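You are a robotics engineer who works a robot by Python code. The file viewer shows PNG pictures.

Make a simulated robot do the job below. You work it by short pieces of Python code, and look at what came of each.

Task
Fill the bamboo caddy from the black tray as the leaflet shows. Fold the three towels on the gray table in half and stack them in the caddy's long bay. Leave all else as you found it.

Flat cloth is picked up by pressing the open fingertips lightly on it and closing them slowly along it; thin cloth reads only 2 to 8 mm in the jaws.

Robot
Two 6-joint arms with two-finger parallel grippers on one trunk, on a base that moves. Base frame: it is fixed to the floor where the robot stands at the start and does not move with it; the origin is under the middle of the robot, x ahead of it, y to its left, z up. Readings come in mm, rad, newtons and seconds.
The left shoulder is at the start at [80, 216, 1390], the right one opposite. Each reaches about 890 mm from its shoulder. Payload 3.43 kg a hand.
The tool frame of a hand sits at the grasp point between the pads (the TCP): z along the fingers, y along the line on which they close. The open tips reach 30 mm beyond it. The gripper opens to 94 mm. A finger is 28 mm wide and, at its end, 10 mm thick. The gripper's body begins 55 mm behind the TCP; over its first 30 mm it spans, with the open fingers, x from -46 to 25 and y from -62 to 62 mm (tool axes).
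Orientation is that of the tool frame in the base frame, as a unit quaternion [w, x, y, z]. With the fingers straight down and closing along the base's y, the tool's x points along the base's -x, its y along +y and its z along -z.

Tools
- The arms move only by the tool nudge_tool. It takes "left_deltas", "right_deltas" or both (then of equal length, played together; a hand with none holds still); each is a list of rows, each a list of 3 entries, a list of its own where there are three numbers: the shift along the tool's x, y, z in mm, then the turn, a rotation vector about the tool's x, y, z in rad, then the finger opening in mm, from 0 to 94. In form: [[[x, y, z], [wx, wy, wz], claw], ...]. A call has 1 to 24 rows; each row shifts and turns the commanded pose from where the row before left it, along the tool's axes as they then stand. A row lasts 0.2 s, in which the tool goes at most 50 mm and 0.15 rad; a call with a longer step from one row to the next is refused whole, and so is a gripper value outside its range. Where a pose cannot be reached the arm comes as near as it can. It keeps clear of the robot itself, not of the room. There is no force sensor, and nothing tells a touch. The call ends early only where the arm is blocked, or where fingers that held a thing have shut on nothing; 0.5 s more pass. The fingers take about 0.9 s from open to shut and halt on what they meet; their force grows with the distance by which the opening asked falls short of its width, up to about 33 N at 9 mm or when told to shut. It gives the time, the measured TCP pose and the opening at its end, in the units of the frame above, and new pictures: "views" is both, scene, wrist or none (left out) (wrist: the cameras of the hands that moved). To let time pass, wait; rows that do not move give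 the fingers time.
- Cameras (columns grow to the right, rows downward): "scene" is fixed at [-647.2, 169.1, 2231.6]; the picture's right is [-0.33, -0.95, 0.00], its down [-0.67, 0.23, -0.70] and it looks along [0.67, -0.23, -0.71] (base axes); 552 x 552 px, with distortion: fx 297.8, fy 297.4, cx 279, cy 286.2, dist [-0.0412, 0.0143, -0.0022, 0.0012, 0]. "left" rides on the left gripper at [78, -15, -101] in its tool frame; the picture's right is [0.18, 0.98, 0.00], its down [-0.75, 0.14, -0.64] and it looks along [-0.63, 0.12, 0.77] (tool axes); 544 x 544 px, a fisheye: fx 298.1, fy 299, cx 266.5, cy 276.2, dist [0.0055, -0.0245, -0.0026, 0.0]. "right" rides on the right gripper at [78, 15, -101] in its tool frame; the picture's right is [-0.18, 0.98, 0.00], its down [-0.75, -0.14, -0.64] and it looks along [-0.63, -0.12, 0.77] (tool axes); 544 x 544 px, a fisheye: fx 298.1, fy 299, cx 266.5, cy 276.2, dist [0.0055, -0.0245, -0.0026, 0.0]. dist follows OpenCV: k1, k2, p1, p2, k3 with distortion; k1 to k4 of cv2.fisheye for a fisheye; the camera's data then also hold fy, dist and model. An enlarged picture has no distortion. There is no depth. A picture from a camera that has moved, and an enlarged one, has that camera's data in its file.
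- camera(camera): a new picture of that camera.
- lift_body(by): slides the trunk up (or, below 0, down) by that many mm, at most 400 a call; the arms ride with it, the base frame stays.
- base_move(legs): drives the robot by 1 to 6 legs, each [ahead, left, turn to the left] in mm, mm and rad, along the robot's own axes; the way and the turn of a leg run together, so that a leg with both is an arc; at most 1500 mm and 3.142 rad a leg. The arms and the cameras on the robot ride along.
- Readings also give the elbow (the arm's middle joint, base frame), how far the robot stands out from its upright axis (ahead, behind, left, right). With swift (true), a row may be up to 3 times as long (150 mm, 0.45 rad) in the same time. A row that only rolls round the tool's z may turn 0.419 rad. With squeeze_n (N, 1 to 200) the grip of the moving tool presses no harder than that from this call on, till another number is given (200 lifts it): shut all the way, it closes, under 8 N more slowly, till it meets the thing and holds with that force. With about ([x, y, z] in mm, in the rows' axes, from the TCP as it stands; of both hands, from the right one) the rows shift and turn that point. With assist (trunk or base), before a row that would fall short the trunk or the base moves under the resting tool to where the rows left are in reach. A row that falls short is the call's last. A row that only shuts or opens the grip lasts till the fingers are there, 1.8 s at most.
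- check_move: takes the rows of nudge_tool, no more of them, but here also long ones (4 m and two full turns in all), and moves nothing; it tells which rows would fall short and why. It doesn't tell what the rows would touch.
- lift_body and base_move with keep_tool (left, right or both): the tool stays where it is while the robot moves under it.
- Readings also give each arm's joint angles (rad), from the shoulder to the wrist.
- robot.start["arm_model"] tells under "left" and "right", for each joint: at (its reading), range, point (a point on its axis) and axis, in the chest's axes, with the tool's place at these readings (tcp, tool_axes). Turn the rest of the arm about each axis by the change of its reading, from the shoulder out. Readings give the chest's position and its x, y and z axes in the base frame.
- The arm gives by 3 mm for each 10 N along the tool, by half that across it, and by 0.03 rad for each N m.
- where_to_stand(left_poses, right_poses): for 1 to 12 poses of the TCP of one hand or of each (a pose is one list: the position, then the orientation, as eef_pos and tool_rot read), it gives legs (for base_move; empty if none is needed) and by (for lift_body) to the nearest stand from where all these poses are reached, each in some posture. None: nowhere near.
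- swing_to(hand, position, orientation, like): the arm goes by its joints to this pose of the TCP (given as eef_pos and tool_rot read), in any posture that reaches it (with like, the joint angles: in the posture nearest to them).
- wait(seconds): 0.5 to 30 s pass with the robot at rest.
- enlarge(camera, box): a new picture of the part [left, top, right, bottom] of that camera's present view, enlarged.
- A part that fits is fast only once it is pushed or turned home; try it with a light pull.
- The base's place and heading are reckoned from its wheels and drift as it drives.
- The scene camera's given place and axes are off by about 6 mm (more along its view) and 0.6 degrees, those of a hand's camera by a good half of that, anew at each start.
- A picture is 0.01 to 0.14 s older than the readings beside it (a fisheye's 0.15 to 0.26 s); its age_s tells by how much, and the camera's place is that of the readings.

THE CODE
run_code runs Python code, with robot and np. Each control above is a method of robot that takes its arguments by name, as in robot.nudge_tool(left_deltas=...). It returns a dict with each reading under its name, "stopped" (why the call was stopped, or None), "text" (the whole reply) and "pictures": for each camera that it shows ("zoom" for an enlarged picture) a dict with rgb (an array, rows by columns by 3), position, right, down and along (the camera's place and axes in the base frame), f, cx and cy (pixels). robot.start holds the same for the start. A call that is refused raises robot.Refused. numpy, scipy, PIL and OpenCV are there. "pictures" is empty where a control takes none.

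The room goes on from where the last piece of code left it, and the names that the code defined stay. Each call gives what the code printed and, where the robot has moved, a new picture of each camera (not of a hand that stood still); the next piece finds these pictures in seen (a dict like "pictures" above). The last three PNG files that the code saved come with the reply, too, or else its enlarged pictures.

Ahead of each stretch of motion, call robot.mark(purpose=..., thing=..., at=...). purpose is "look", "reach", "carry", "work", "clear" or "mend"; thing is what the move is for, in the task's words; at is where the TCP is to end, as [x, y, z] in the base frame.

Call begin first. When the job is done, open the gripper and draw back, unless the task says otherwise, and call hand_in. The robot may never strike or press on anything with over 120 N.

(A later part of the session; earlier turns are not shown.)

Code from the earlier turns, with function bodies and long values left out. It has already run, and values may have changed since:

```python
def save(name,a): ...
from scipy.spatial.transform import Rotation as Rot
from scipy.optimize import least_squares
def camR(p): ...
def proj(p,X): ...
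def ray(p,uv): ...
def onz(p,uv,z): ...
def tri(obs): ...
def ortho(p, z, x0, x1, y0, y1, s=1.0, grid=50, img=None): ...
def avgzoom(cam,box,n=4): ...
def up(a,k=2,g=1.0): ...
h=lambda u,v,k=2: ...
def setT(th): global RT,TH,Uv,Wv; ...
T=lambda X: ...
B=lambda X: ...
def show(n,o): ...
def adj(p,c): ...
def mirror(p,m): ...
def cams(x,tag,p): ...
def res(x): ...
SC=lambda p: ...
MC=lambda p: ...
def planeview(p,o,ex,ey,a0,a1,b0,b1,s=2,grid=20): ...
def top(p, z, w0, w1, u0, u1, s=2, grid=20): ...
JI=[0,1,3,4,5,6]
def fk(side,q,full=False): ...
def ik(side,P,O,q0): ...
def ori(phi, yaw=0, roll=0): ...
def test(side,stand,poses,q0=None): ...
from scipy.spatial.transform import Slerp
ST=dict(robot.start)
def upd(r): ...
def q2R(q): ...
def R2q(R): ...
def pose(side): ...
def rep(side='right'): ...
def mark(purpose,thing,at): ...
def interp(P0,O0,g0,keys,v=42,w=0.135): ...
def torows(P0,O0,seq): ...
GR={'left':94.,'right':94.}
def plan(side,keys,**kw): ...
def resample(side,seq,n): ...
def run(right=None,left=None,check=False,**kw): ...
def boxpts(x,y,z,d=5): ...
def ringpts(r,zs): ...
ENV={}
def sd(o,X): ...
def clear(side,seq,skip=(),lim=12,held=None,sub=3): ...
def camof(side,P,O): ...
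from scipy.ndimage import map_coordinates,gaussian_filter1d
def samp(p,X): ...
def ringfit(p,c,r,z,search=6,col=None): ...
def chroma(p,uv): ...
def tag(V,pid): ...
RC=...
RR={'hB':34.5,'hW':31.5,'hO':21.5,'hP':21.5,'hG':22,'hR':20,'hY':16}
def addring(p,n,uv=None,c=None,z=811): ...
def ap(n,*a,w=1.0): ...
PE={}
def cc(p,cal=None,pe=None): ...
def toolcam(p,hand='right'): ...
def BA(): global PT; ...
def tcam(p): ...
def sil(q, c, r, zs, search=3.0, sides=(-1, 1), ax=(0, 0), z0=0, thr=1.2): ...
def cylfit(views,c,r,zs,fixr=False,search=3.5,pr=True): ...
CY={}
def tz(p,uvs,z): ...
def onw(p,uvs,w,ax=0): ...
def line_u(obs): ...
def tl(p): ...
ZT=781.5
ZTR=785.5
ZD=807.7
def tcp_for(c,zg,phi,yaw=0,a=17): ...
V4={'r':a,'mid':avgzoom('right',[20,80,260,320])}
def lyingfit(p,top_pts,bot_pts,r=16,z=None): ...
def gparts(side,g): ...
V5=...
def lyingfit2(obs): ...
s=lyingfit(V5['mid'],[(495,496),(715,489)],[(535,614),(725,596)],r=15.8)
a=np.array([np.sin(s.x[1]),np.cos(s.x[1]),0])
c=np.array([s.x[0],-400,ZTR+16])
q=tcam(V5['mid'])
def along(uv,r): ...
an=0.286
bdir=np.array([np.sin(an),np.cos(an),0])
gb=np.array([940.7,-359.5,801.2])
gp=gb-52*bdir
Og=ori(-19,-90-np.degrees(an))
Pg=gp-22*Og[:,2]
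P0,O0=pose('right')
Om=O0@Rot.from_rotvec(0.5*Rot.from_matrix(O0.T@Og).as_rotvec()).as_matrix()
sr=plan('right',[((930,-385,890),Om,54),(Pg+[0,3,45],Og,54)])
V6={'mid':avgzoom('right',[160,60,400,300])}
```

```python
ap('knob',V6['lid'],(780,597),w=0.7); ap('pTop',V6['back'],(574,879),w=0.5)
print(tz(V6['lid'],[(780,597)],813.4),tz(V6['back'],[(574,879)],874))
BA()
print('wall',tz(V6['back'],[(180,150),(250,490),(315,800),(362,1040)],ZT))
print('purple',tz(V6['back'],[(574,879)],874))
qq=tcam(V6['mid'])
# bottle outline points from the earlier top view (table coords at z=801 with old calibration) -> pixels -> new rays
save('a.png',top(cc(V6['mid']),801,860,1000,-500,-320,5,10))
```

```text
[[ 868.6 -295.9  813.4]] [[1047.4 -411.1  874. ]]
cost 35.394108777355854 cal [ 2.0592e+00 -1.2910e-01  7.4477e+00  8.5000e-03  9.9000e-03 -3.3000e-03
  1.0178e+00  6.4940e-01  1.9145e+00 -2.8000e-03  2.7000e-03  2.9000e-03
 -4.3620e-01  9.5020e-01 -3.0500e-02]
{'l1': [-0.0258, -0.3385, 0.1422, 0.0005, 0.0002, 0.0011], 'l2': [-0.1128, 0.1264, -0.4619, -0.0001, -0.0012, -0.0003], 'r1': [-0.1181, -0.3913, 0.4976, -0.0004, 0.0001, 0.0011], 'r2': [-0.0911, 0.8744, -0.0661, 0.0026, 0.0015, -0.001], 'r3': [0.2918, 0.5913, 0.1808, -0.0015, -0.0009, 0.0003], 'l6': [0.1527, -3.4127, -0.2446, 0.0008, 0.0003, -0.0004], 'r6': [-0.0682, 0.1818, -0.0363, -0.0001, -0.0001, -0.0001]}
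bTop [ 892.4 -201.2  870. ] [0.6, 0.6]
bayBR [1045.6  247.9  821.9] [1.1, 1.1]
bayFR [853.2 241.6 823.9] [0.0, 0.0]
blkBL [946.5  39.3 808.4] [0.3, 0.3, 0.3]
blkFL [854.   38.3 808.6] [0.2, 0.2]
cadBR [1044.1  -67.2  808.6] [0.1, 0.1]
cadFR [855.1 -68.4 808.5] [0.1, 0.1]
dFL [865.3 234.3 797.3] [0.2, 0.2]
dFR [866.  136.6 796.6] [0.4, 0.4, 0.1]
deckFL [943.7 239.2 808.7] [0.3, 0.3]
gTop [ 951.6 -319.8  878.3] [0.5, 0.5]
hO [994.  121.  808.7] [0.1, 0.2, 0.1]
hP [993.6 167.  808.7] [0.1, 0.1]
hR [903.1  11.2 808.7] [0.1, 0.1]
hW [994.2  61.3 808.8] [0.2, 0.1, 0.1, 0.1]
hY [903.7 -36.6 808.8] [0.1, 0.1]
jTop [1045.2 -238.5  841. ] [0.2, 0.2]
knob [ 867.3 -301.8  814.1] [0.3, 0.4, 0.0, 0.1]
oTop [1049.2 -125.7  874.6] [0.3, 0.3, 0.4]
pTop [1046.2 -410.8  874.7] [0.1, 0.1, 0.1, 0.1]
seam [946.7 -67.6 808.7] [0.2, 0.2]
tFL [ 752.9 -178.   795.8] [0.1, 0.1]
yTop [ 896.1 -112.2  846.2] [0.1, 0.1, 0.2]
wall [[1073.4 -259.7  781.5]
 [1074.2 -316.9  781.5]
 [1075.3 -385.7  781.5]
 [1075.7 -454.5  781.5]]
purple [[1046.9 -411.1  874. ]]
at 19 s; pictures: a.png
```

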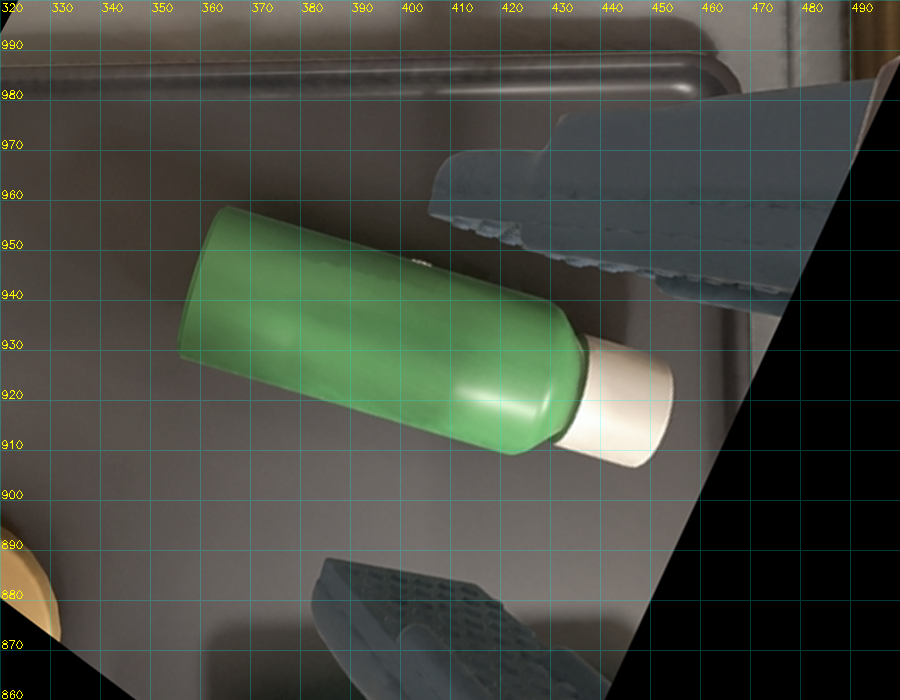

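```python
V6['lid']['hand']='right';V6['lid']['pid']='r6';PE.pop('l6')
BA()
NV=[100]
def zoom(cam,box,n=3):
    z=avgzoom(cam,box,n); z['hand']=cam; z['pid']=cam[0]+str(ST['time_s']); return z
def snap(cam):
    z=dict(robot.camera(camera=cam)['pictures'][cam]); z['hand']=cam; z['pid']=cam[0]+str(ST['time_s']); return z
an=np.radians(16.2); bdir=np.array([np.sin(an),np.cos(an),0]); gb=np.array([943.6,-360.3,801.8]); gp=gb-52*bdir
Og=ori(-19,-90-np.degrees(an)); Pg=gp-22*Og[:,2]; print(Pg)
sr=plan('right',[(Pg,Og,48,20)])
clear('right',sr,lim=12,skip=('gl',))
r=run(sr)
def grip(side,g,f=None):
    kw={} if f is None else {'squeeze_n':f}
    r=upd(robot.nudge_tool(**{side+'_deltas':[[[0,0,0],[0,0,0],float(g)]]},**kw)); GR[side]=g; print('opening',ST[side+'_opening'],'t',ST['time_s']); return r
grip('right',0,16)
rep('right')
```

```text
cost 29.12123196024464 cal [ 1.6911e+00  1.1650e-01  7.6711e+00  6.1000e-03  7.6000e-03 -1.0000e-03
  5.8200e-01 -1.1640e+00  6.4970e-01 -3.2000e-03  1.0000e-04  4.3000e-03
 -4.3910e-01  9.1020e-01  9.5200e-02]
{'l1': [0.0235, 0.0558, 0.0273, -0.0002, 0.0001, -0.0], 'l2': [0.0004, -0.0138, -0.1222, 0.0002, -0.0005, 0.0001], 'r1': [-0.0875, -0.4318, 0.2464, 0.0001, 0.0002, 0.0007], 'r2': [-0.2003, 0.6208, -0.3765, 0.0017, 0.0009, -0.0009], 'r3': [0.7178, 0.089, -0.078, -0.0016, -0.0017, 0.0005], 'r6': [-0.2213, -0.2251, 0.2895, 0.0003, -0.0002, -0.0006]}
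bTop [ 893.  -201.5  869.1] [0.6, 0.6]
bayBR [1045.4  249.6  820.2] [1.1, 1.1]
bayFR [852.3 242.3 822.8] [0.1, 0.1]
blkBL [946.3  39.8 807.1] [0.3, 0.2, 0.4]
blkFL [853.8  38.6 807.3] [0.2, 0.2]
cadBR [1044.2  -66.8  807.3] [0.1, 0.1]
cadFR [855.3 -68.5 807.2] [0.2, 0.2]
dFL [864.4 235.1 796.1] [0.3, 0.3]
dFR [865.4 137.1 795.4] [0.4, 0.4, 0.1]
deckFL [942.9 240.2 807.4] [0.3, 0.3]
gTop [ 952.9 -320.3  877.3] [0.5, 0.5]
hO [993.5 121.7 807.3] [0.1, 0.1, 0.1]
hP [993.2 167.6 807.4] [0.2, 0.2]
hR [903.   11.5 807.4] [0.1, 0.1]
hW [993.9  61.9 807.4] [0.2, 0.1, 0.1, 0.1]
hY [903.8 -36.4 807.5] [0.1, 0.1]
jTop [1045.9 -238.7  839.7] [0.2, 0.2]
knob [ 868.7 -302.7  812.6] [0.2, 0.6, 0.2, 0.2]
oTop [1049.9 -125.4  873.2] [0.4, 0.2, 0.4]
pTop [1047.2 -411.2  873.6] [0.2, 0.3, 0.1, 0.2]
seam [947.  -67.4 807.4] [0.1, 0.1]
tFL [ 753.2 -179.   794.4] [0.1, 0.1]
yTop [ 896.5 -112.2  845.1] [0.1, 0.2, 0.2]
[ 927.09418886 -417.1133746   822.60140866]
  clearance: [(3.6, ('body', 'basket'), 2.0), (4.2, ('fing', 'tray'), 2.0), (8.2, ('fing', 'table'), 2.0)]
right P [ 926.2 -417.3  822.2] tilt 19.0 z [ 0.093  0.313 -0.945] y [ 0.959 -0.283  0.001] open 47.6 q [0.539, 0.883, 0.0, 0.637, 0.319, -1.607, 1.311] elb [ 636.9 -318.4 1069. ] chest z 1270.3 t 20.3
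opening 30.2 t 21.6
right P [ 926.4 -416.9  822.4] tilt 19.1 z [ 0.09   0.314 -0.945] y [ 0.96  -0.282 -0.002] open 30.2 q [0.539, 0.885, 0.0, 0.635, 0.319, -1.607, 1.311] elb [ 638.2 -318.  1070. ] chest z 1270.3 t 21.6
at 22 s; pictures: scene, right
```

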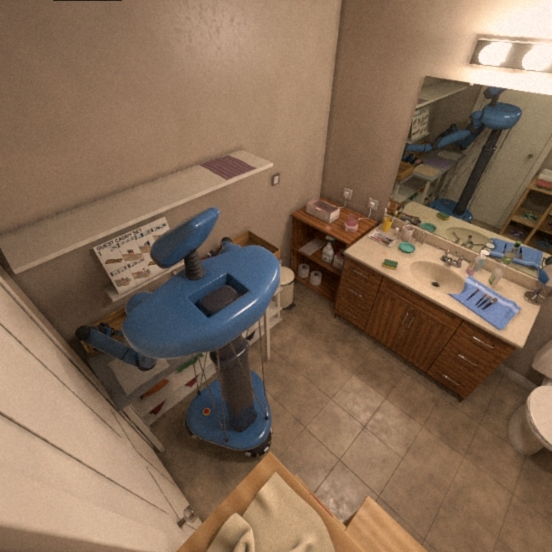

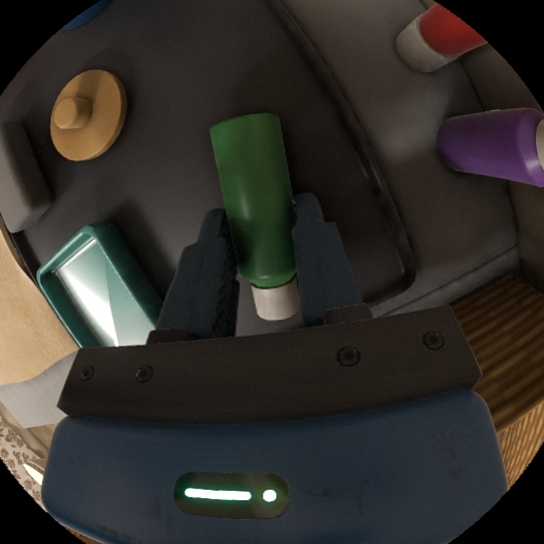

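```python
ZD=807.4;ZT=781.3;ZTR=785.3
ENV.pop('gl'); ENV['wall']=('box',(1071,-1500,0),(1200,900,2000))
HOLE={'G':np.array([992.9,213.7]),'P':PT['hP'][:2].copy(),'O':PT['hO'][:2].copy(),'W':PT['hW'][:2].copy(),'R':PT['hR'][:2].copy(),'Y':PT['hY'][:2].copy(),'B':np.array([994.3,-16.5])}
def heldcyl(bot,upv,r,H):
    upv=np.array(upv,float); e1=np.cross(upv,[0,1,0]);e1/=np.linalg.norm(e1);e2=np.cross(upv,e1)
    return np.array([bot+upv*z+r*(np.cos(t)*e1+np.sin(t)*e2) for z in np.linspace(0,H,8) for t in np.linspace(0,2*np.pi,20,endpoint=False)])
P0,O0=pose('right'); hb=O0.T@(gb-P0); hb[1]=0; hu=O0.T@(-bdir); print(hb,hu)
Oh=ori(71,10); Ph=np.r_[HOLE['G'],ZD+9]-Oh@hb; print(Ph)
def slerp(A,Bm,s): return A@Rot.from_rotvec(s*Rot.from_matrix(A.T@Bm).as_rotvec()).as_matrix()
sr=plan('right',[(P0+[-3,8,45],O0,0,25),((860,-330,935),slerp(O0,ori(66,0),0.4),0),((840,-130,945),slerp(O0,ori(66,0),0.9),0),((850,80,925),ori(68,5),0),((915,190,890),Oh,0),(Ph,Oh,0,25)])
clear('right',sr,lim=25,held=(30.2,heldcyl(hb,hu,16,92))); print(len(sr))
qq=ST['right_joint angles']
for P,O,g in sr[::2]:
    qq,e=ik('right',P-np.array([298,55,1270]),O,qq); print(np.round(qq[JI],2),round(e,1),np.round(fk('right',qq,True)[2][3]+[298,55,1270]))
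```

```text
[49.18705143  0.         38.78149812] [-0.94520483  0.0026519  -0.32646714]
[972.55890488 210.11331611 875.53329157]
  clearance: [(5.7, ('held', 'blue'), 13.0), (8.7, ('held', 'deck'), 30.0), (11.5, ('held', 'bayR'), 30.0), (14.3, ('body', 'basket'), 0.0), (21.7, ('cam', 'bayF'), 30.0), (21.7, ('cam', 'bayR'), 30.0), (22.8, ('held', 'tray'), 0.0), (23.6, ('cam', 'deck.r'), 30.0)]
31
[ 0.54  0.85  0.77  0.32 -1.7   1.35] 0.0 [ 633. -313. 1060.]
[ 0.51  0.74  1.1   0.29 -1.84  1.33] 0.0 [ 614. -294. 1027.]
[ 0.47  0.59  1.43  0.22 -1.89  1.18] 0.0 [ 585. -265.  990.]
[ 0.42  0.47  1.7   0.15 -1.89  1.02] 0.0 [ 558. -241.  964.]
[ 0.37  0.36  1.92  0.1  -1.85  0.86] 0.0 [ 528. -220.  944.]
[ 0.27  0.24  2.06  0.03 -1.73  0.73] 0.0 [ 495. -193.  927.]
[ 0.15  0.13  2.16 -0.05 -1.57  0.62] 0.0 [ 459. -173.  915.]
[ 0.03  0.02  2.22 -0.12 -1.4   0.52] 0.0 [ 423. -162.  909.]
[-0.1  -0.06  2.24 -0.19 -1.21  0.42] 0.0 [ 393. -159.  906.]
[-0.26 -0.09  2.21 -0.31 -1.09  0.42] 0.0 [ 381. -160.  906.]
[-0.45 -0.06  2.12 -0.47 -1.04  0.53] 0.0 [ 393. -154.  906.]
[-0.6   0.01  2.   -0.6  -1.    0.62] 0.0 [ 411. -138.  908.]
[-0.69  0.11  1.82 -0.7  -0.92  0.7 ] 0.0 [ 437. -111.  914.]
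[-0.73  0.25  1.56 -0.78 -0.81  0.81] 0.0 [471. -78. 928.]
[-0.72  0.38  1.32 -0.86 -0.71  0.92] 0.0 [504. -49. 947.]
[-0.7   0.51  1.09 -0.94 -0.62  1.02] 0.0 [537. -28. 971.]
at 22 s; pictures: none, as the robot has not moved
```

```python
def smooth(P0,O0,g0,keys,v=46,w=0.14,ease=True):
    # rounded path through the keys, evenly timed, slower at both ends
    seq=[(P0,O0,g0)]+interp(P0,O0,g0,[k[:3] for k in keys],v=v/8,w=w/8)
    P=np.array([s[0] for s in seq]); G=np.array([s[2] for s in seq]); Q=Rot.from_matrix(np.array([s[1] for s in seq])).as_quat()
    for i in range(1,len(Q)):
        if Q[i]@Q[i-1]<0: Q[i]*=-1
    def sm(A):
        n=min(12,len(A)-1); E=np.concatenate([2*A[:1]-A[n:0:-1],A,2*A[-1:]-A[-2:-n-2:-1]]); return gaussian_filter1d(E,3.0,axis=0)[n:-n]
    P=sm(P);Q=sm(Q);Q/=np.linalg.norm(Q,axis=1)[:,None]; R=Rot.from_quat(Q)
    ds=np.maximum(np.linalg.norm(np.diff(P,axis=0),axis=1)/v,(R[:-1].inv()*R[1:]).magnitude()/w)+1e-9; S=np.r_[0,np.cumsum(ds)]; L=S[-1]
    st=[0.5]+[1]*max(0,int(np.ceil(L-1.45)))+[0.65,0.3] if ease and L>1.2 else [1]*int(np.ceil(L))
    t=np.cumsum(st)/np.sum(st)*L; sl=Slerp(S,R)
    out=[(np.array([np.interp(x,S,P[:,k]) for k in range(3)]),sl(min(x,L)).as_matrix(),float(np.interp(x,S,G))) for x in t]
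    out[-1]=seq[-1]; return out
def splan(side,keys,**kw):
    P0,O0=pose(side); return smooth(P0,O0,GR[side],keys,**kw)
sr=splan('right',[(P0+[-3,8,45],O0,0),((850,-330,945),slerp(O0,ori(66,0),0.4),0),((830,-130,955),slerp(O0,ori(66,0),0.9),0),((850,80,925),ori(68,5),0),((915,190,890),Oh,0),(Ph,Oh,0)])
clear('right',sr,lim=20,held=(30.2,heldcyl(hb,hu,16,92))); print(len(sr),run(sr,check=True))
mark('carry','green bottle',Ph)
r=run(sr)
A=zoom('right',[170,70,350,250]);Lz=zoom('left',[235,170,345,280])
save('a.png',up(A['rgb'],2,0.8));save('b.png',up(Lz['rgb'],2,0.7))
```

```text
clearance: [(8.7, ('held', 'deck'), 25.0), (11.5, ('held', 'bayR'), 25.0), (14.3, ('body', 'basket'), 0.0), (19.7, ('held', 'blue'), 11.3)]
26 every row is in reach
right P [971.8 210.8 876.3] tilt 71.1 z [ 0.932  0.164 -0.325] y [-0.174  0.985 -0.002] open 30.1 q [-0.702, 0.504, 0.0, 1.094, -0.937, -0.627, 1.018] elb [537.  -28.2 971. ] chest z 1270.3 t 29.1
at 29 s; pictures: scene, right, a.png, b.png
```

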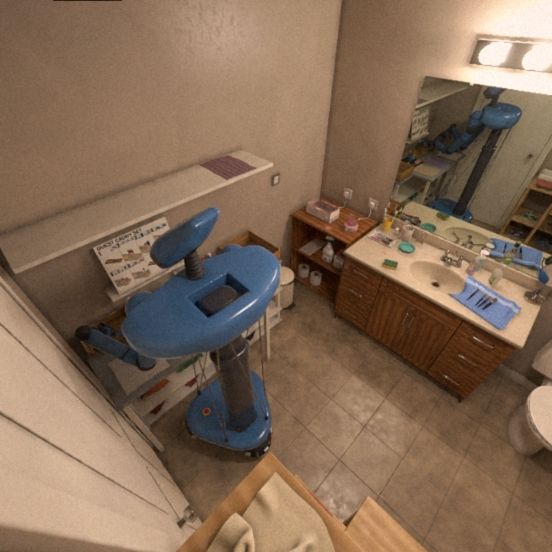

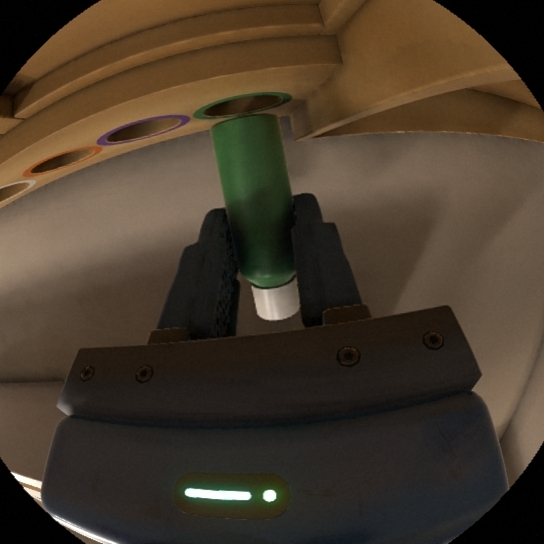

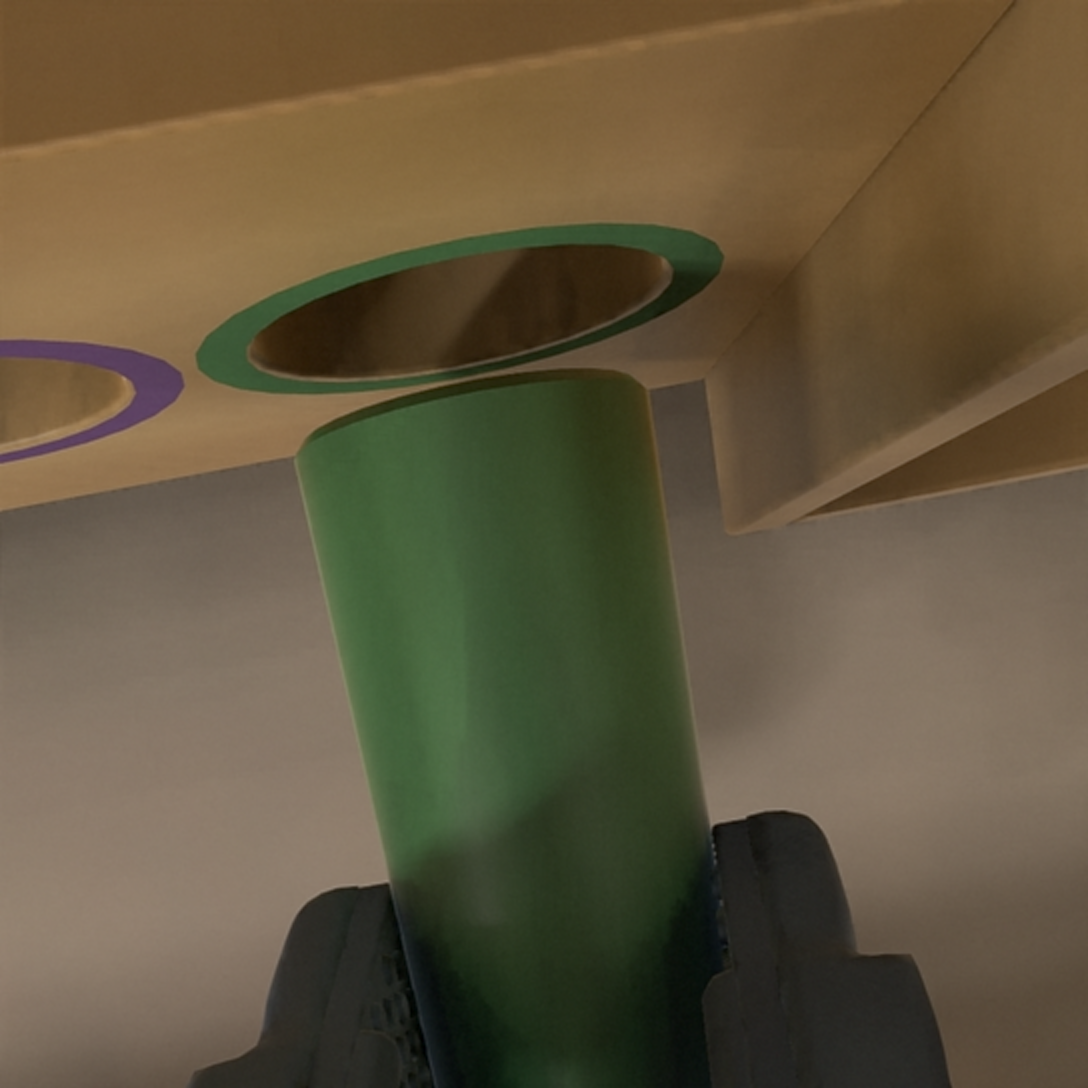

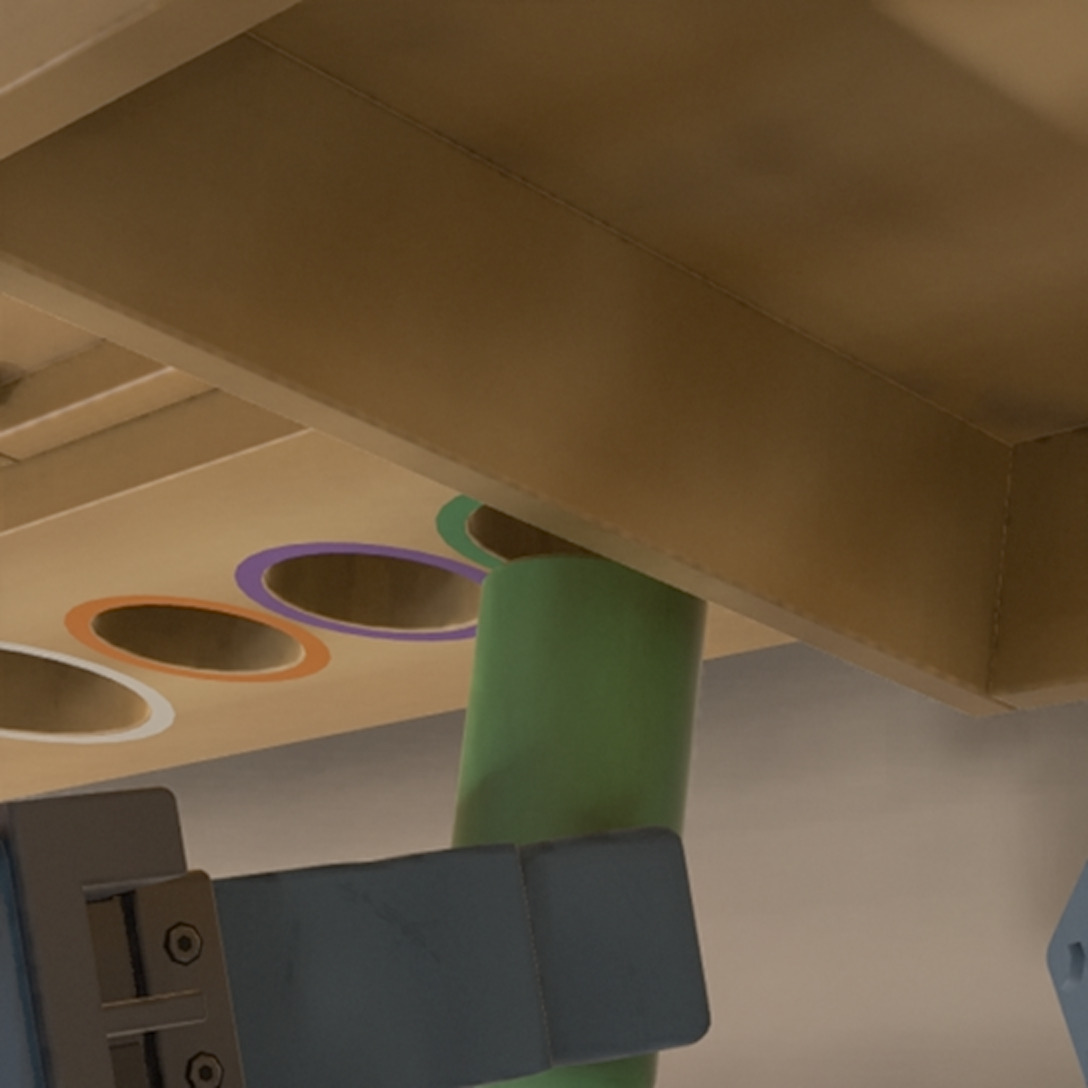

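```python
def lat(p,c,r,zs,search=3.5):
    q=tcam(p); c=np.array(c[:2],float); d=c-q['position'][:2]; D=np.linalg.norm(d); d/=D; n=np.array([-d[1],d[0]])
    E=sil(q,c,r,zs,search,thr=0.6); Z=np.array([e[0] for e in E]); S=np.array([e[1] for e in E]); o=[]
    for z,s,P,dd in E:
        d2=dd[:2]/np.linalg.norm(dd[:2]); o.append(np.arcsin(d2@n))
    o=np.array(o); z0=zs[0]
    f=lambda x:(x[0]+x[1]*(Z-z0))/D+S*np.arcsin(x[2]/D)-o
    s=least_squares(lambda x:f(x)*D,[0,0,r],loss='soft_l1',f_scale=0.15)
    return n,s.x[0],s.x[1],s.x[2],len(E),np.median(np.abs(s.fun))
def ring2(p,c,r,z,search=3.0):
    # outer ring edge by strongest colour step
    q=tcam(p); c=np.array(c[:2],float)
    for sr_ in(search,1.5):
        pts=[]
        for a in np.linspace(0,2*np.pi,90,endpoint=False):
            rs=np.arange(r-sr_,r+sr_+1,0.1); d=np.array([np.cos(a),np.sin(a)]); v,ok=samp(q,np.c_[c+rs[:,None]*d,np.full(len(rs),z)])
            if not ok.all(): continue
            ch=v/v.sum(1,keepdims=True); e=ch[-1]
            if not(0.42<e[0]<0.56 and 0.14<e[2]<0.27 and 0.29<e[1]<0.36): continue
            g=np.linalg.norm(gaussian_filter1d(ch,2.5,axis=0,order=1),axis=1); i=np.argmax(g)
            if 2<i<len(rs)-4 and g[i]>0.002: pts.append(c+rs[i]*d)
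        pts=np.array(pts)
        if len(pts)<15: return None
        s=least_squares(lambda x:np.linalg.norm(pts-x[:2],axis=1)-x[2],[*c,r],loss='cauchy',f_scale=0.3); c=s.x[:2]; r=s.x[2]
    return c,r,len(pts),np.median(np.abs(s.fun))
def align(A,Lz,hole,rr,r,zsA,zsL,lref):
    c=HOLE[hole]; fa=ring2(A,c,rr,ZD); print('ring R',np.round(fa[0]-c,2),np.round(fa[1:],2))
    dl=[]
    for n in lref:
        f=ring2(Lz,HOLE[n],RR['h'+n],ZD)
        if f: print('ring L',n,np.round(f[0]-HOLE[n],2),np.round(f[1:],2)); dl.append(f[0]-HOLE[n])
    dl=np.mean(dl,0); la=lat(A,c,r,zsA); ll=lat(Lz,c,r,zsL); print('R',np.round(la[0],2),np.round(la[1:],3));print('L',np.round(ll[0],2),np.round(ll[1:],3))
    N=np.array([la[0],ll[0]]); b=np.array([la[1]-la[0]@(fa[0]-c),ll[1]-ll[0]@dl])
    off=np.linalg.solve(N,b); tilt=np.linalg.solve(N,[la[2],ll[2]]); print('offset of part from hole',np.round(off,2),'lean deg',np.round(np.degrees(tilt),2)); return off,tilt
off,tilt=align(A,Lz,'G',21.5,15.8,np.arange(822,852,2.),np.arange(822,850,2.),'PO')
print(onw(A,[(470,380)],HOLE['G'][0]-15.5))
```

```text
ring R [3.28 1.01] [20.48 54.    0.11]
ring L P [ 0.08 -0.92] [21.84 63.    0.09]
ring L O [ 0.26 -1.1 ] [2.219e+01 8.400e+01 7.000e-02]
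R [-0.06  1.  ] [ 5.3900e-01 -2.0000e-03  1.5265e+01  3.0000e+01  2.2000e-02]
L [0.72 0.69] [4.4400e-01 1.0000e-02 1.5539e+01 2.8000e+01 6.4000e-02]
offset of part from hole [ 1.58 -0.18] lean deg [ 0.82 -0.07]
[[977.4 213.9 816.2]]
at 29 s; pictures: none, as the robot has not moved
```

```python
q=tcam(A); print(q['position'],A['f'],A['cx'],A['cy'])
def angs(a,b): d=ray(q,[h(*a),h(*b)]); return np.arccos(d[0]@d[1])
for n,a_,b_,r_ in[('ring',(196,357),(722,261),21.5),('hole',(248,350),(672,273),17.5),('bottle',(296,460),(648,390),15.8)]:
    t=angs(a_,b_); print(n,r_/np.sin(t/2))
print(np.linalg.norm(q['position']-np.r_[HOLE['G'],ZD]))
print(tz(A,[(196,357),(722,261),(184,385),(248,350),(672,273)],ZD))
A2=zoom('right',[0,80,300,230]);A3=zoom('right',[250,0,450,160])
save('a.png',top(cc(A2),ZD,930,1060,60,250,5,10));save('b.png',top(cc(A),ZD,930,1060,150,250,7,10));save('c.png',up(A3['rgb'],2,0.8))
```

```text
[856.11969532 205.54286256 838.47618595] 694.6 292.4 604.9
ring 135.3898825665218
hole 136.0571150359355
bottle 141.96715535299236
140.50309594957602
[[ 996.   192.3  807.4]
 [ 995.7  238.6  807.4]
 [1005.   189.8  807.4]
 [ 996.7  196.7  807.4]
 [ 996.7  234.3  807.4]]
at 29 s; pictures: a.png, b.png, c.png
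```

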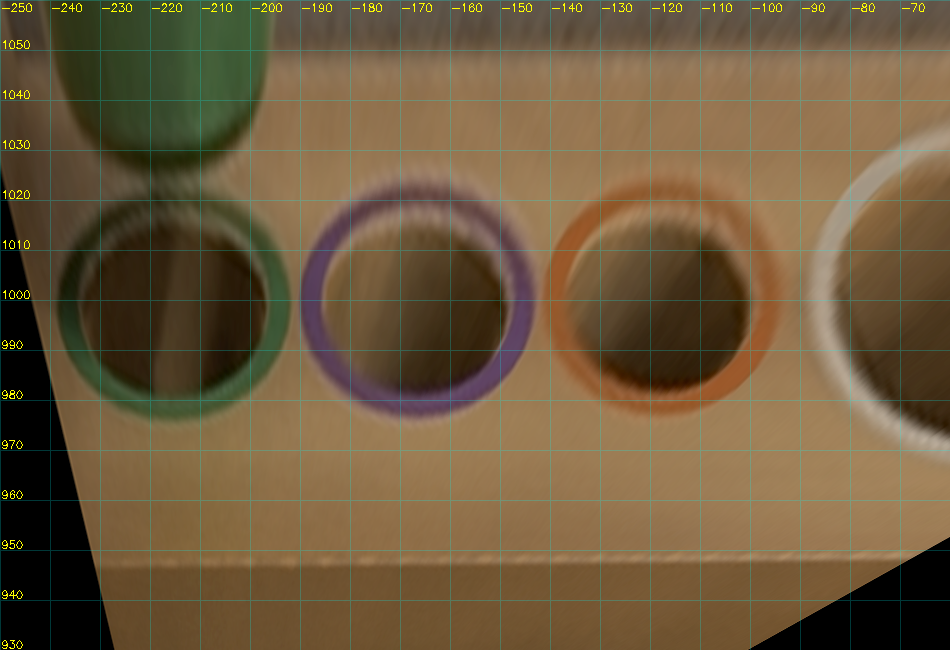

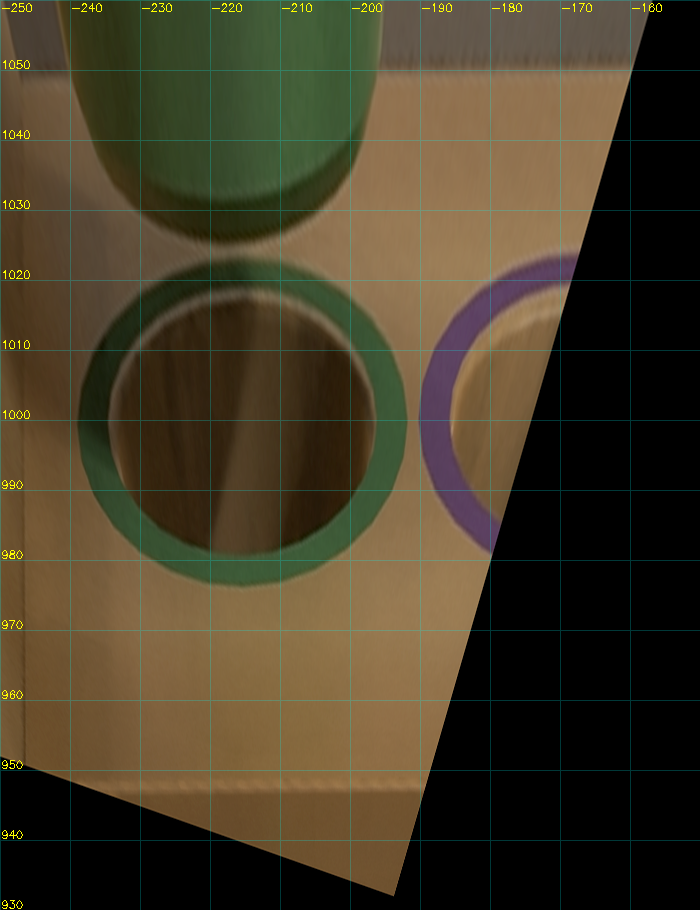

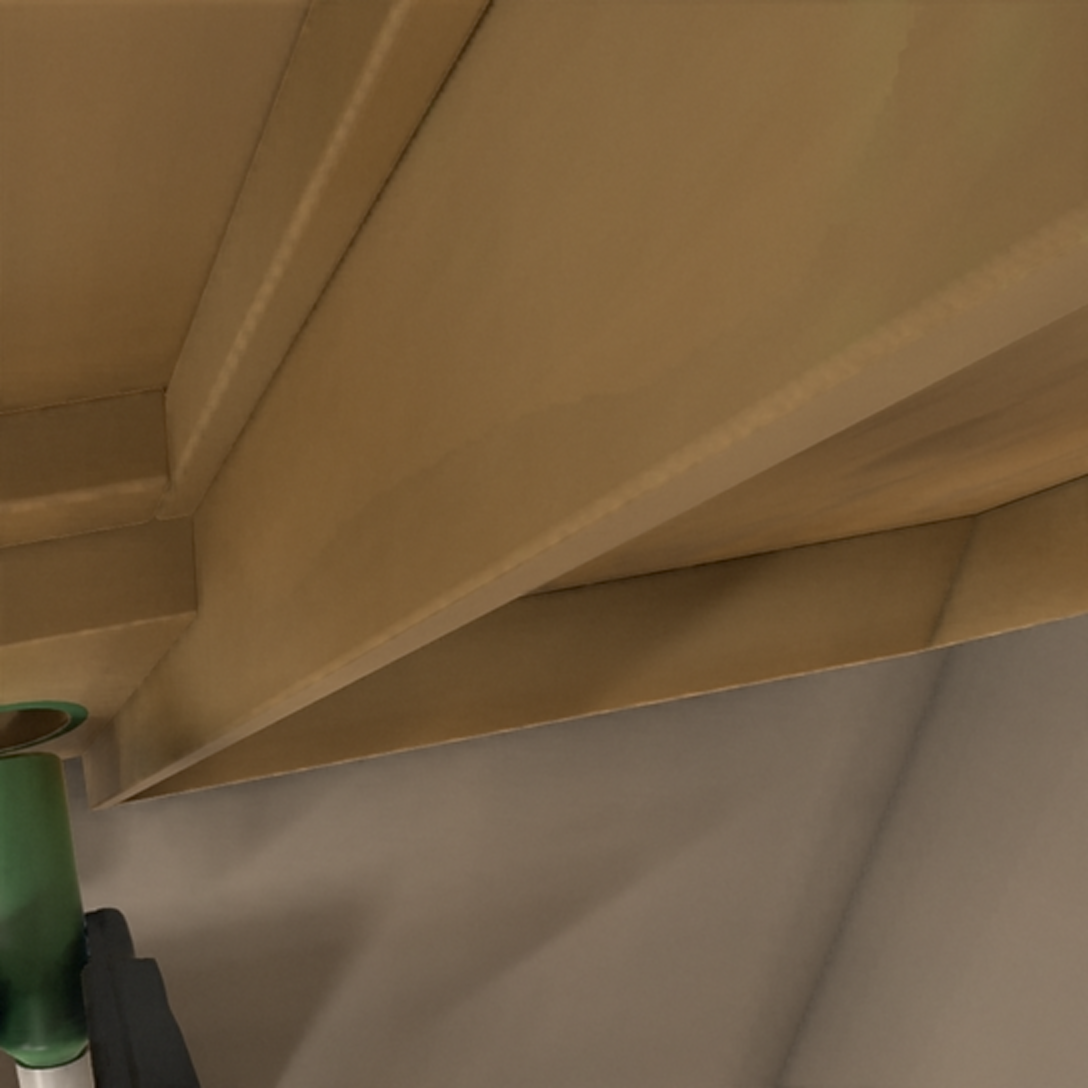

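```python
HOLE['G']=np.array([993.2,214.4])
P0,O0=pose('right'); Oh=ori(71.5,10)
Pt=np.array([P0[0]-1.5,P0[1]+0.3,853.5])
sr=plan('right',[((Pt[0],Pt[1],P0[2]-5),Oh,0),(Pt,Oh,0,7)])
clear('right',sr,lim=10,held=(30.2,None))
mark('carry','green bottle',Pt)
r=run(sr)
A=zoom('right',[170,70,350,250],1);Lz=zoom('left',[235,170,345,280],1)
save('a.png',up(A['rgb'],1,0.8));save('b.png',up(Lz['rgb'],1,0.7))
```

```text
clearance: [(2.4, ('cam', 'deck.r'), 3.0), (7.8, ('fing', 'bayR'), 3.0), (9.9, ('cam', 'table'), 3.0)]
right P [971.1 211.5 852.8] tilt 71.6 z [ 0.935  0.165 -0.315] y [-0.175  0.985 -0.003] open 30.1 q [-0.705, 0.515, 0.0, 0.997, -1.066, -0.576, 1.164] elb [538.3 -25.6 973. ] chest z 1270.3 t 30.3
at 30 s; pictures: scene, right, a.png, b.png
```

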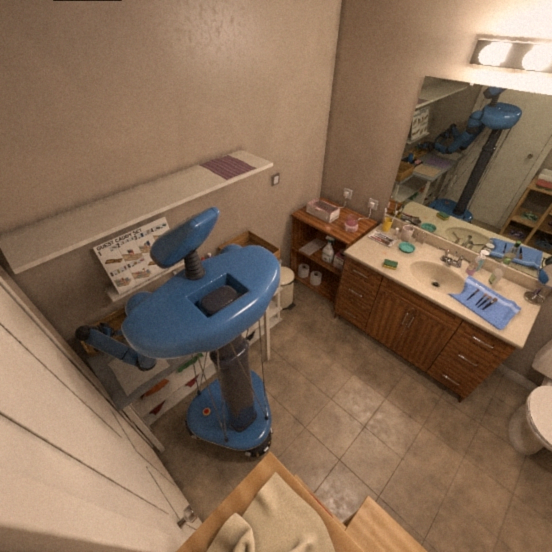

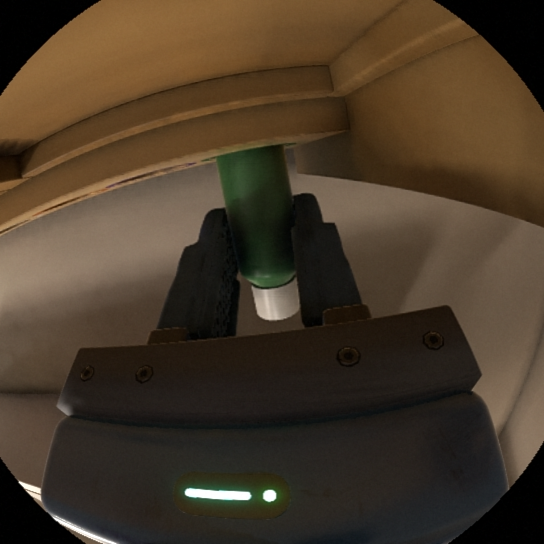

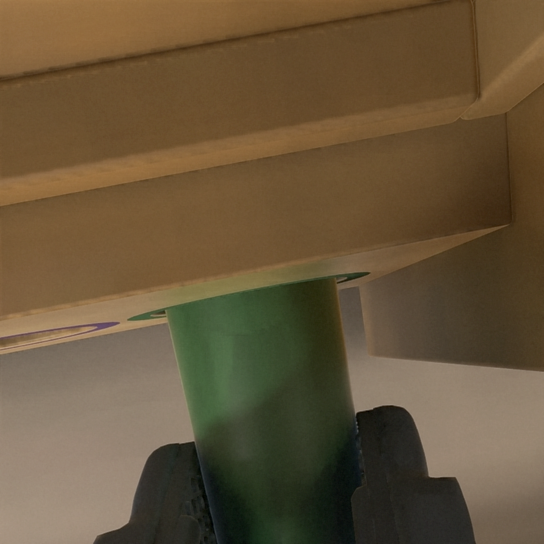

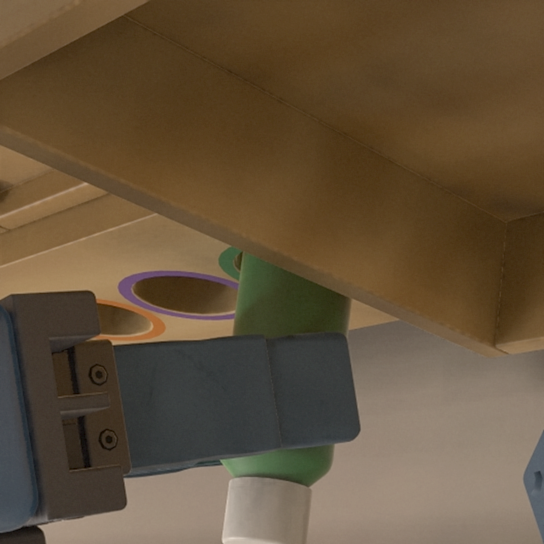

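```python
mark('clear','green bottle',[915,198,885])
grip('right',46)
ENV['green']=('cyl',tuple(HOLE['G']),16,787,880)
CY['purple']=(np.array([1047.3,-411.4]),15.9); ENV['wall']=('box',(1072,-1500,0),(1200,900,2000))
P0,O0=pose('right')
Pg,Og=tcp_for(CY['purple'][0],ZT+53,52); print(Pg)
s1=splan('right',[(P0+[-50,-9,22],ori(66,8),48),((860,90,915),ori(55,0),50),((850,-200,925),ori(52),50),((900,-390,900),ori(52),50),(Pg+[-55,0,18],Og,50)])
clear('right',s1+interp(*s1[-1],[(Pg,Og,48)]),lim=14); print(len(s1),run(s1,check=True))
mark('reach','purple bottle',Pg)
r=run(s1)
A=zoom('right',[170,90,370,290]);Lz=zoom('left',[205,180,345,320],1)
print(np.round(lat(A,CY['purple'][0],15.9,np.arange(790,845,3.))[1:],3))
save('b.png',up(Lz['rgb'],1.3,0.7))
```

```text
opening 46.1 t 31.2
[1033.90381719 -411.4         844.76624508]
  clearance: [(5.8, ('fing', 'wall'), 20.0), (6.2, ('fing', 'red'), 20.0), (7.9, ('fing', 'purple'), 20.0), (9.1, ('fing', 'green'), 0.0)]
19 every row is in reach
right P [ 977.4 -411.6  861.5] tilt 51.9 z [ 0.787  0.002 -0.617] y [-0.002  1.     0.   ] open 49.1 q [0.517, 0.436, 0.0, 1.346, 0.483, -1.004, -0.614] elb [ 539.2 -254.1  958. ] chest z 1270.3 t 35.5
[-1.1270e+00  5.0000e-03  1.5386e+01  3.8000e+01  1.0800e-01]
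at 35 s; pictures: scene, right, b.png
```

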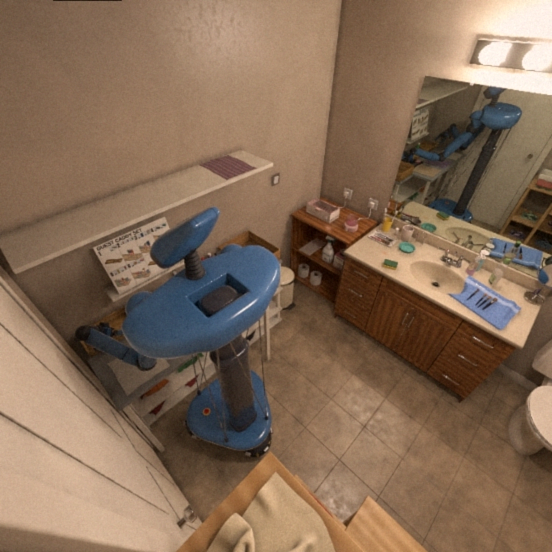

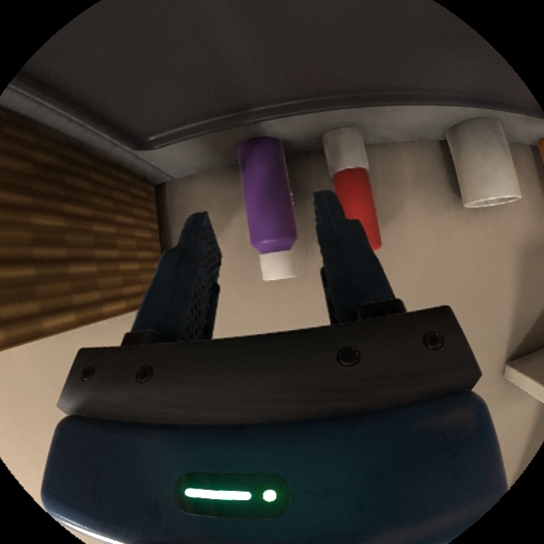

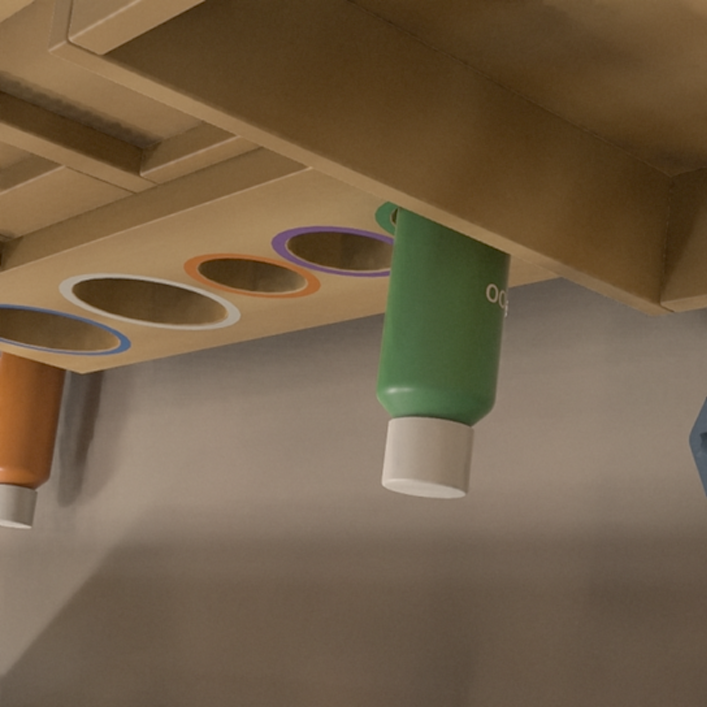

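```python
cg=np.array([1047.6,-412.4]); Pg,Og=tcp_for(cg,ZT+53,52)
r=run(plan('right',[(Pg+[-20,0,4],Og,46,40),(Pg,Og,46,12)]))
grip('right',0,16)
def inhand(c,zb):
    P0,O0=pose('right'); hb=O0.T@(np.r_[c,zb]-P0); print('in hand',np.round(hb,1)); hb[1]=0; return hb,O0.T@np.array([0,0,1.])
hb,hu=inhand(cg,ZT)
assert 27<ST['right_opening']<34
ENV.pop('purple')
P0,O0=pose('right')
Oh=ori(52,0); Ph=np.r_[HOLE['P'],ZD+9]-Oh@hb; print(Ph)
sr=splan('right',[(P0+[-8,0,40],O0,0),((935,-385,935),O0,0),((850,-240,965),O0,0),((850,-80,955),O0,0),((895,110,905),Oh,0),(Ph+[-45,0,6],Oh,0),(Ph,Oh,0)])
clear('right',sr,lim=16,held=(30.2,heldcyl(hb,hu,15.7,92))); print(len(sr),run(sr,check=True))
```

```text
right P [1034.4 -411.9  844.3] tilt 51.8 z [ 0.786 -0.003 -0.618] y [0.005 1.    0.001] open 46.1 q [0.464, 0.602, 0.0, 1.018, 0.497, -0.831, -0.648] elb [ 588.1 -267.9  993. ] chest z 1270.3 t 36.5
opening 30.2 t 37.8
in hand [41.8 -0.5 49.6]
[979.78049049 167.58692442 879.86119871]
  clearance: [(3.8, ('fing', 'green'), 18.0), (8.6, ('held', 'deck'), 18.0), (10.4, ('fing', 'wall'), 0.0), (10.6, ('body', 'ledge'), 18.0), (13.8, ('held', 'wall'), 0.0), (15.0, ('held', 'green'), 18.0)]
19 every row is in reach
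at 38 s; pictures: scene, right
```

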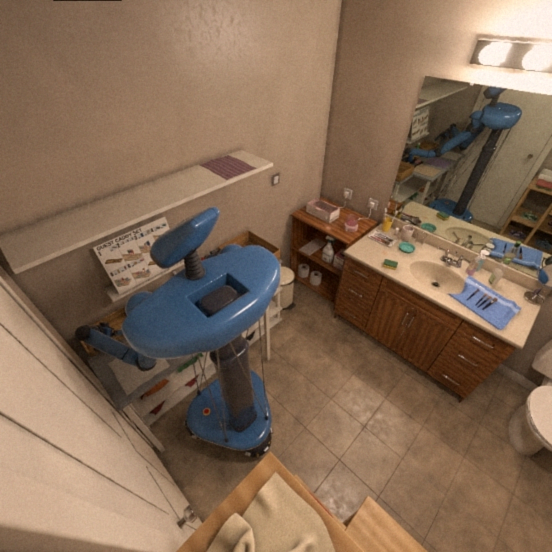

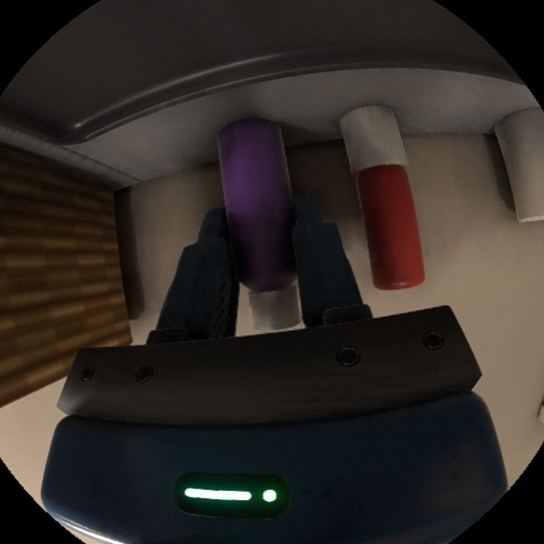

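```python
Ph=np.r_[HOLE['P']+[-0.3,-0.3],ZD+7]-Oh@hb
sr=splan('right',[(P0+[-8,0,40],O0,0),((935,-385,935),O0,0),((850,-240,965),O0,0),((850,-80,955),O0,0),((890,125,900),Oh,0),(Ph+[-50,-2,4],Oh,0),(Ph,Oh,0)])
clear('right',sr,lim=16,held=(30.2,heldcyl(hb,hu,15.7,92)))
mark('carry','purple bottle',Ph)
r=run(sr)
A=zoom('right',[170,70,350,250]);Lz=zoom('left',[215,170,325,280])
def ring3(p,c,r,z,colname,search=4.0,fixr=False):
    q=tcam(p); c=np.array(c[:2],float); col=RC[colname]
    for sr_ in(search,2.0):
        pts=[]
        for a in np.linspace(0,2*np.pi,90,endpoint=False):
            rs=np.arange(r-sr_-1,r+sr_+1,0.1); d=np.array([np.cos(a),np.sin(a)]); v,ok=samp(q,np.c_[c+rs[:,None]*d,np.full(len(rs),z)])
            if not ok.all(): continue
            ch=v/v.sum(1,keepdims=True); e=ch[-1]
            if not(0.42<e[0]<0.56 and 0.14<e[2]<0.27 and 0.29<e[1]<0.36): continue
            ax=col-e; t=(ch-e)@ax/(ax@ax); m=t.max()
            if m<0.5: continue
            i=np.where(t>m/2)[0][-1]
            if i<len(rs)-4: pts.append(c+rs[i]*d)
        pts=np.array(pts)
        if len(pts)<15: return None
        s=least_squares(lambda x:np.r_[np.linalg.norm(pts-x[:2],axis=1)-x[2],(x[2]-r)*(30 if fixr else 0)],[*c,r],loss='cauchy',f_scale=0.3); c=s.x[:2]; r=s.x[2]
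    return c,r,len(pts),np.median(np.abs(s.fun))
RR.update(hG=22.2,hP=22.0,hO=22.0,hW=32.3,hB=35.3,hR=20.1,hY=16.2)
def lat1(p,c,r,zs,side,search=3.5):
    q=tcam(p); c=np.array(c[:2],float); d=c-q['position'][:2]; D=np.linalg.norm(d); d/=D; n=np.array([-d[1],d[0]])
    E=sil(q,c,r,zs,search,(side,),thr=0.6); Z=np.array([e[0] for e in E]); o=np.array([(np.arcsin((e[3][:2]/np.linalg.norm(e[3][:2]))@n)-side*np.arcsin(r/D))*D for e in E])
    s=least_squares(lambda x:x[0]+x[1]*(Z-zs[0])-o,[np.median(o),0],loss='cauchy',f_scale=0.15)
    return n,s.x[0],s.x[1],r,len(E),np.median(np.abs(s.fun))
def align(A,Lz,hole,r,zsA,zsL,lref,side=None):
    c=HOLE[hole]; fa=ring3(A,c,RR['h'+hole],ZD,'h'+hole); print('ring R',np.round(fa[0]-c,2),np.round(fa[1:],2))
    dl=[]
    for n in lref:
        f=ring3(Lz,HOLE[n],RR['h'+n],ZD,'h'+n)
        if f: print('ring L',n,np.round(f[0]-HOLE[n],2),np.round(f[1:],2)); dl.append(f[0]-HOLE[n])
    dl=np.mean(dl,0) if dl else np.array([0.2,-1.0]); la=lat(A,c,r,zsA); ll=lat(Lz,c,r,zsL) if side is None else lat1(Lz,c,r,zsL,side); print('R',np.round(la[0],2),np.round(la[1:],3));print('L',np.round(ll[0],2),np.round(ll[1:],3))
    N=np.array([la[0],ll[0]]); b=np.array([la[1]-la[0]@(fa[0]-c),ll[1]-ll[0]@dl])
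    off=np.linalg.solve(N,b); tilt=np.linalg.solve(N,[la[2],ll[2]]); print('offset of part from hole',np.round(off,2),'lean deg',np.round(np.degrees(tilt),2)); return off,tilt
off,tilt=align(A,Lz,'P',15.55,np.arange(820,852,2.),np.arange(819,842,1.5),'OW',-1)
save('a.png',up(A['rgb'],1.5,0.8));save('b.png',up(Lz['rgb'],1.5,0.7))
```

```text
clearance: [(3.3, ('fing', 'green'), 18.0), (6.6, ('held', 'deck'), 18.0), (10.4, ('fing', 'wall'), 0.0), (12.3, ('body', 'ledge'), 18.0), (13.9, ('held', 'wall'), 0.0), (15.3, ('held', 'green'), 18.0)]
right P [979.2 166.7 877.6] tilt 52.0 z [ 0.788  0.001 -0.616] y [0.    1.    0.001] open 30.1 q [-0.644, 0.579, 0.0, 1.161, -0.585, -1.026, 0.761] elb [561.1 -24.4 987. ] chest z 1270.3 t 42.6
ring R [ 2.68 -0.65] [22.33 55.    0.09]
ring L O [-0.05  0.27] [2.215e+01 5.800e+01 5.000e-02]
ring L W [ 0.1  -0.17] [32.49 90.    0.15]
R [0.1  0.99] [-1.7910e+00  6.0000e-03  1.5402e+01  3.2000e+01  1.4200e-01]
L [0.77 0.63] [-1.002 -0.024 15.55  16.     0.075]
offset of part from hole [-0.21 -1.41] lean deg [-2.28  0.6 ]
at 43 s; pictures: scene, right, a.png, b.png
```

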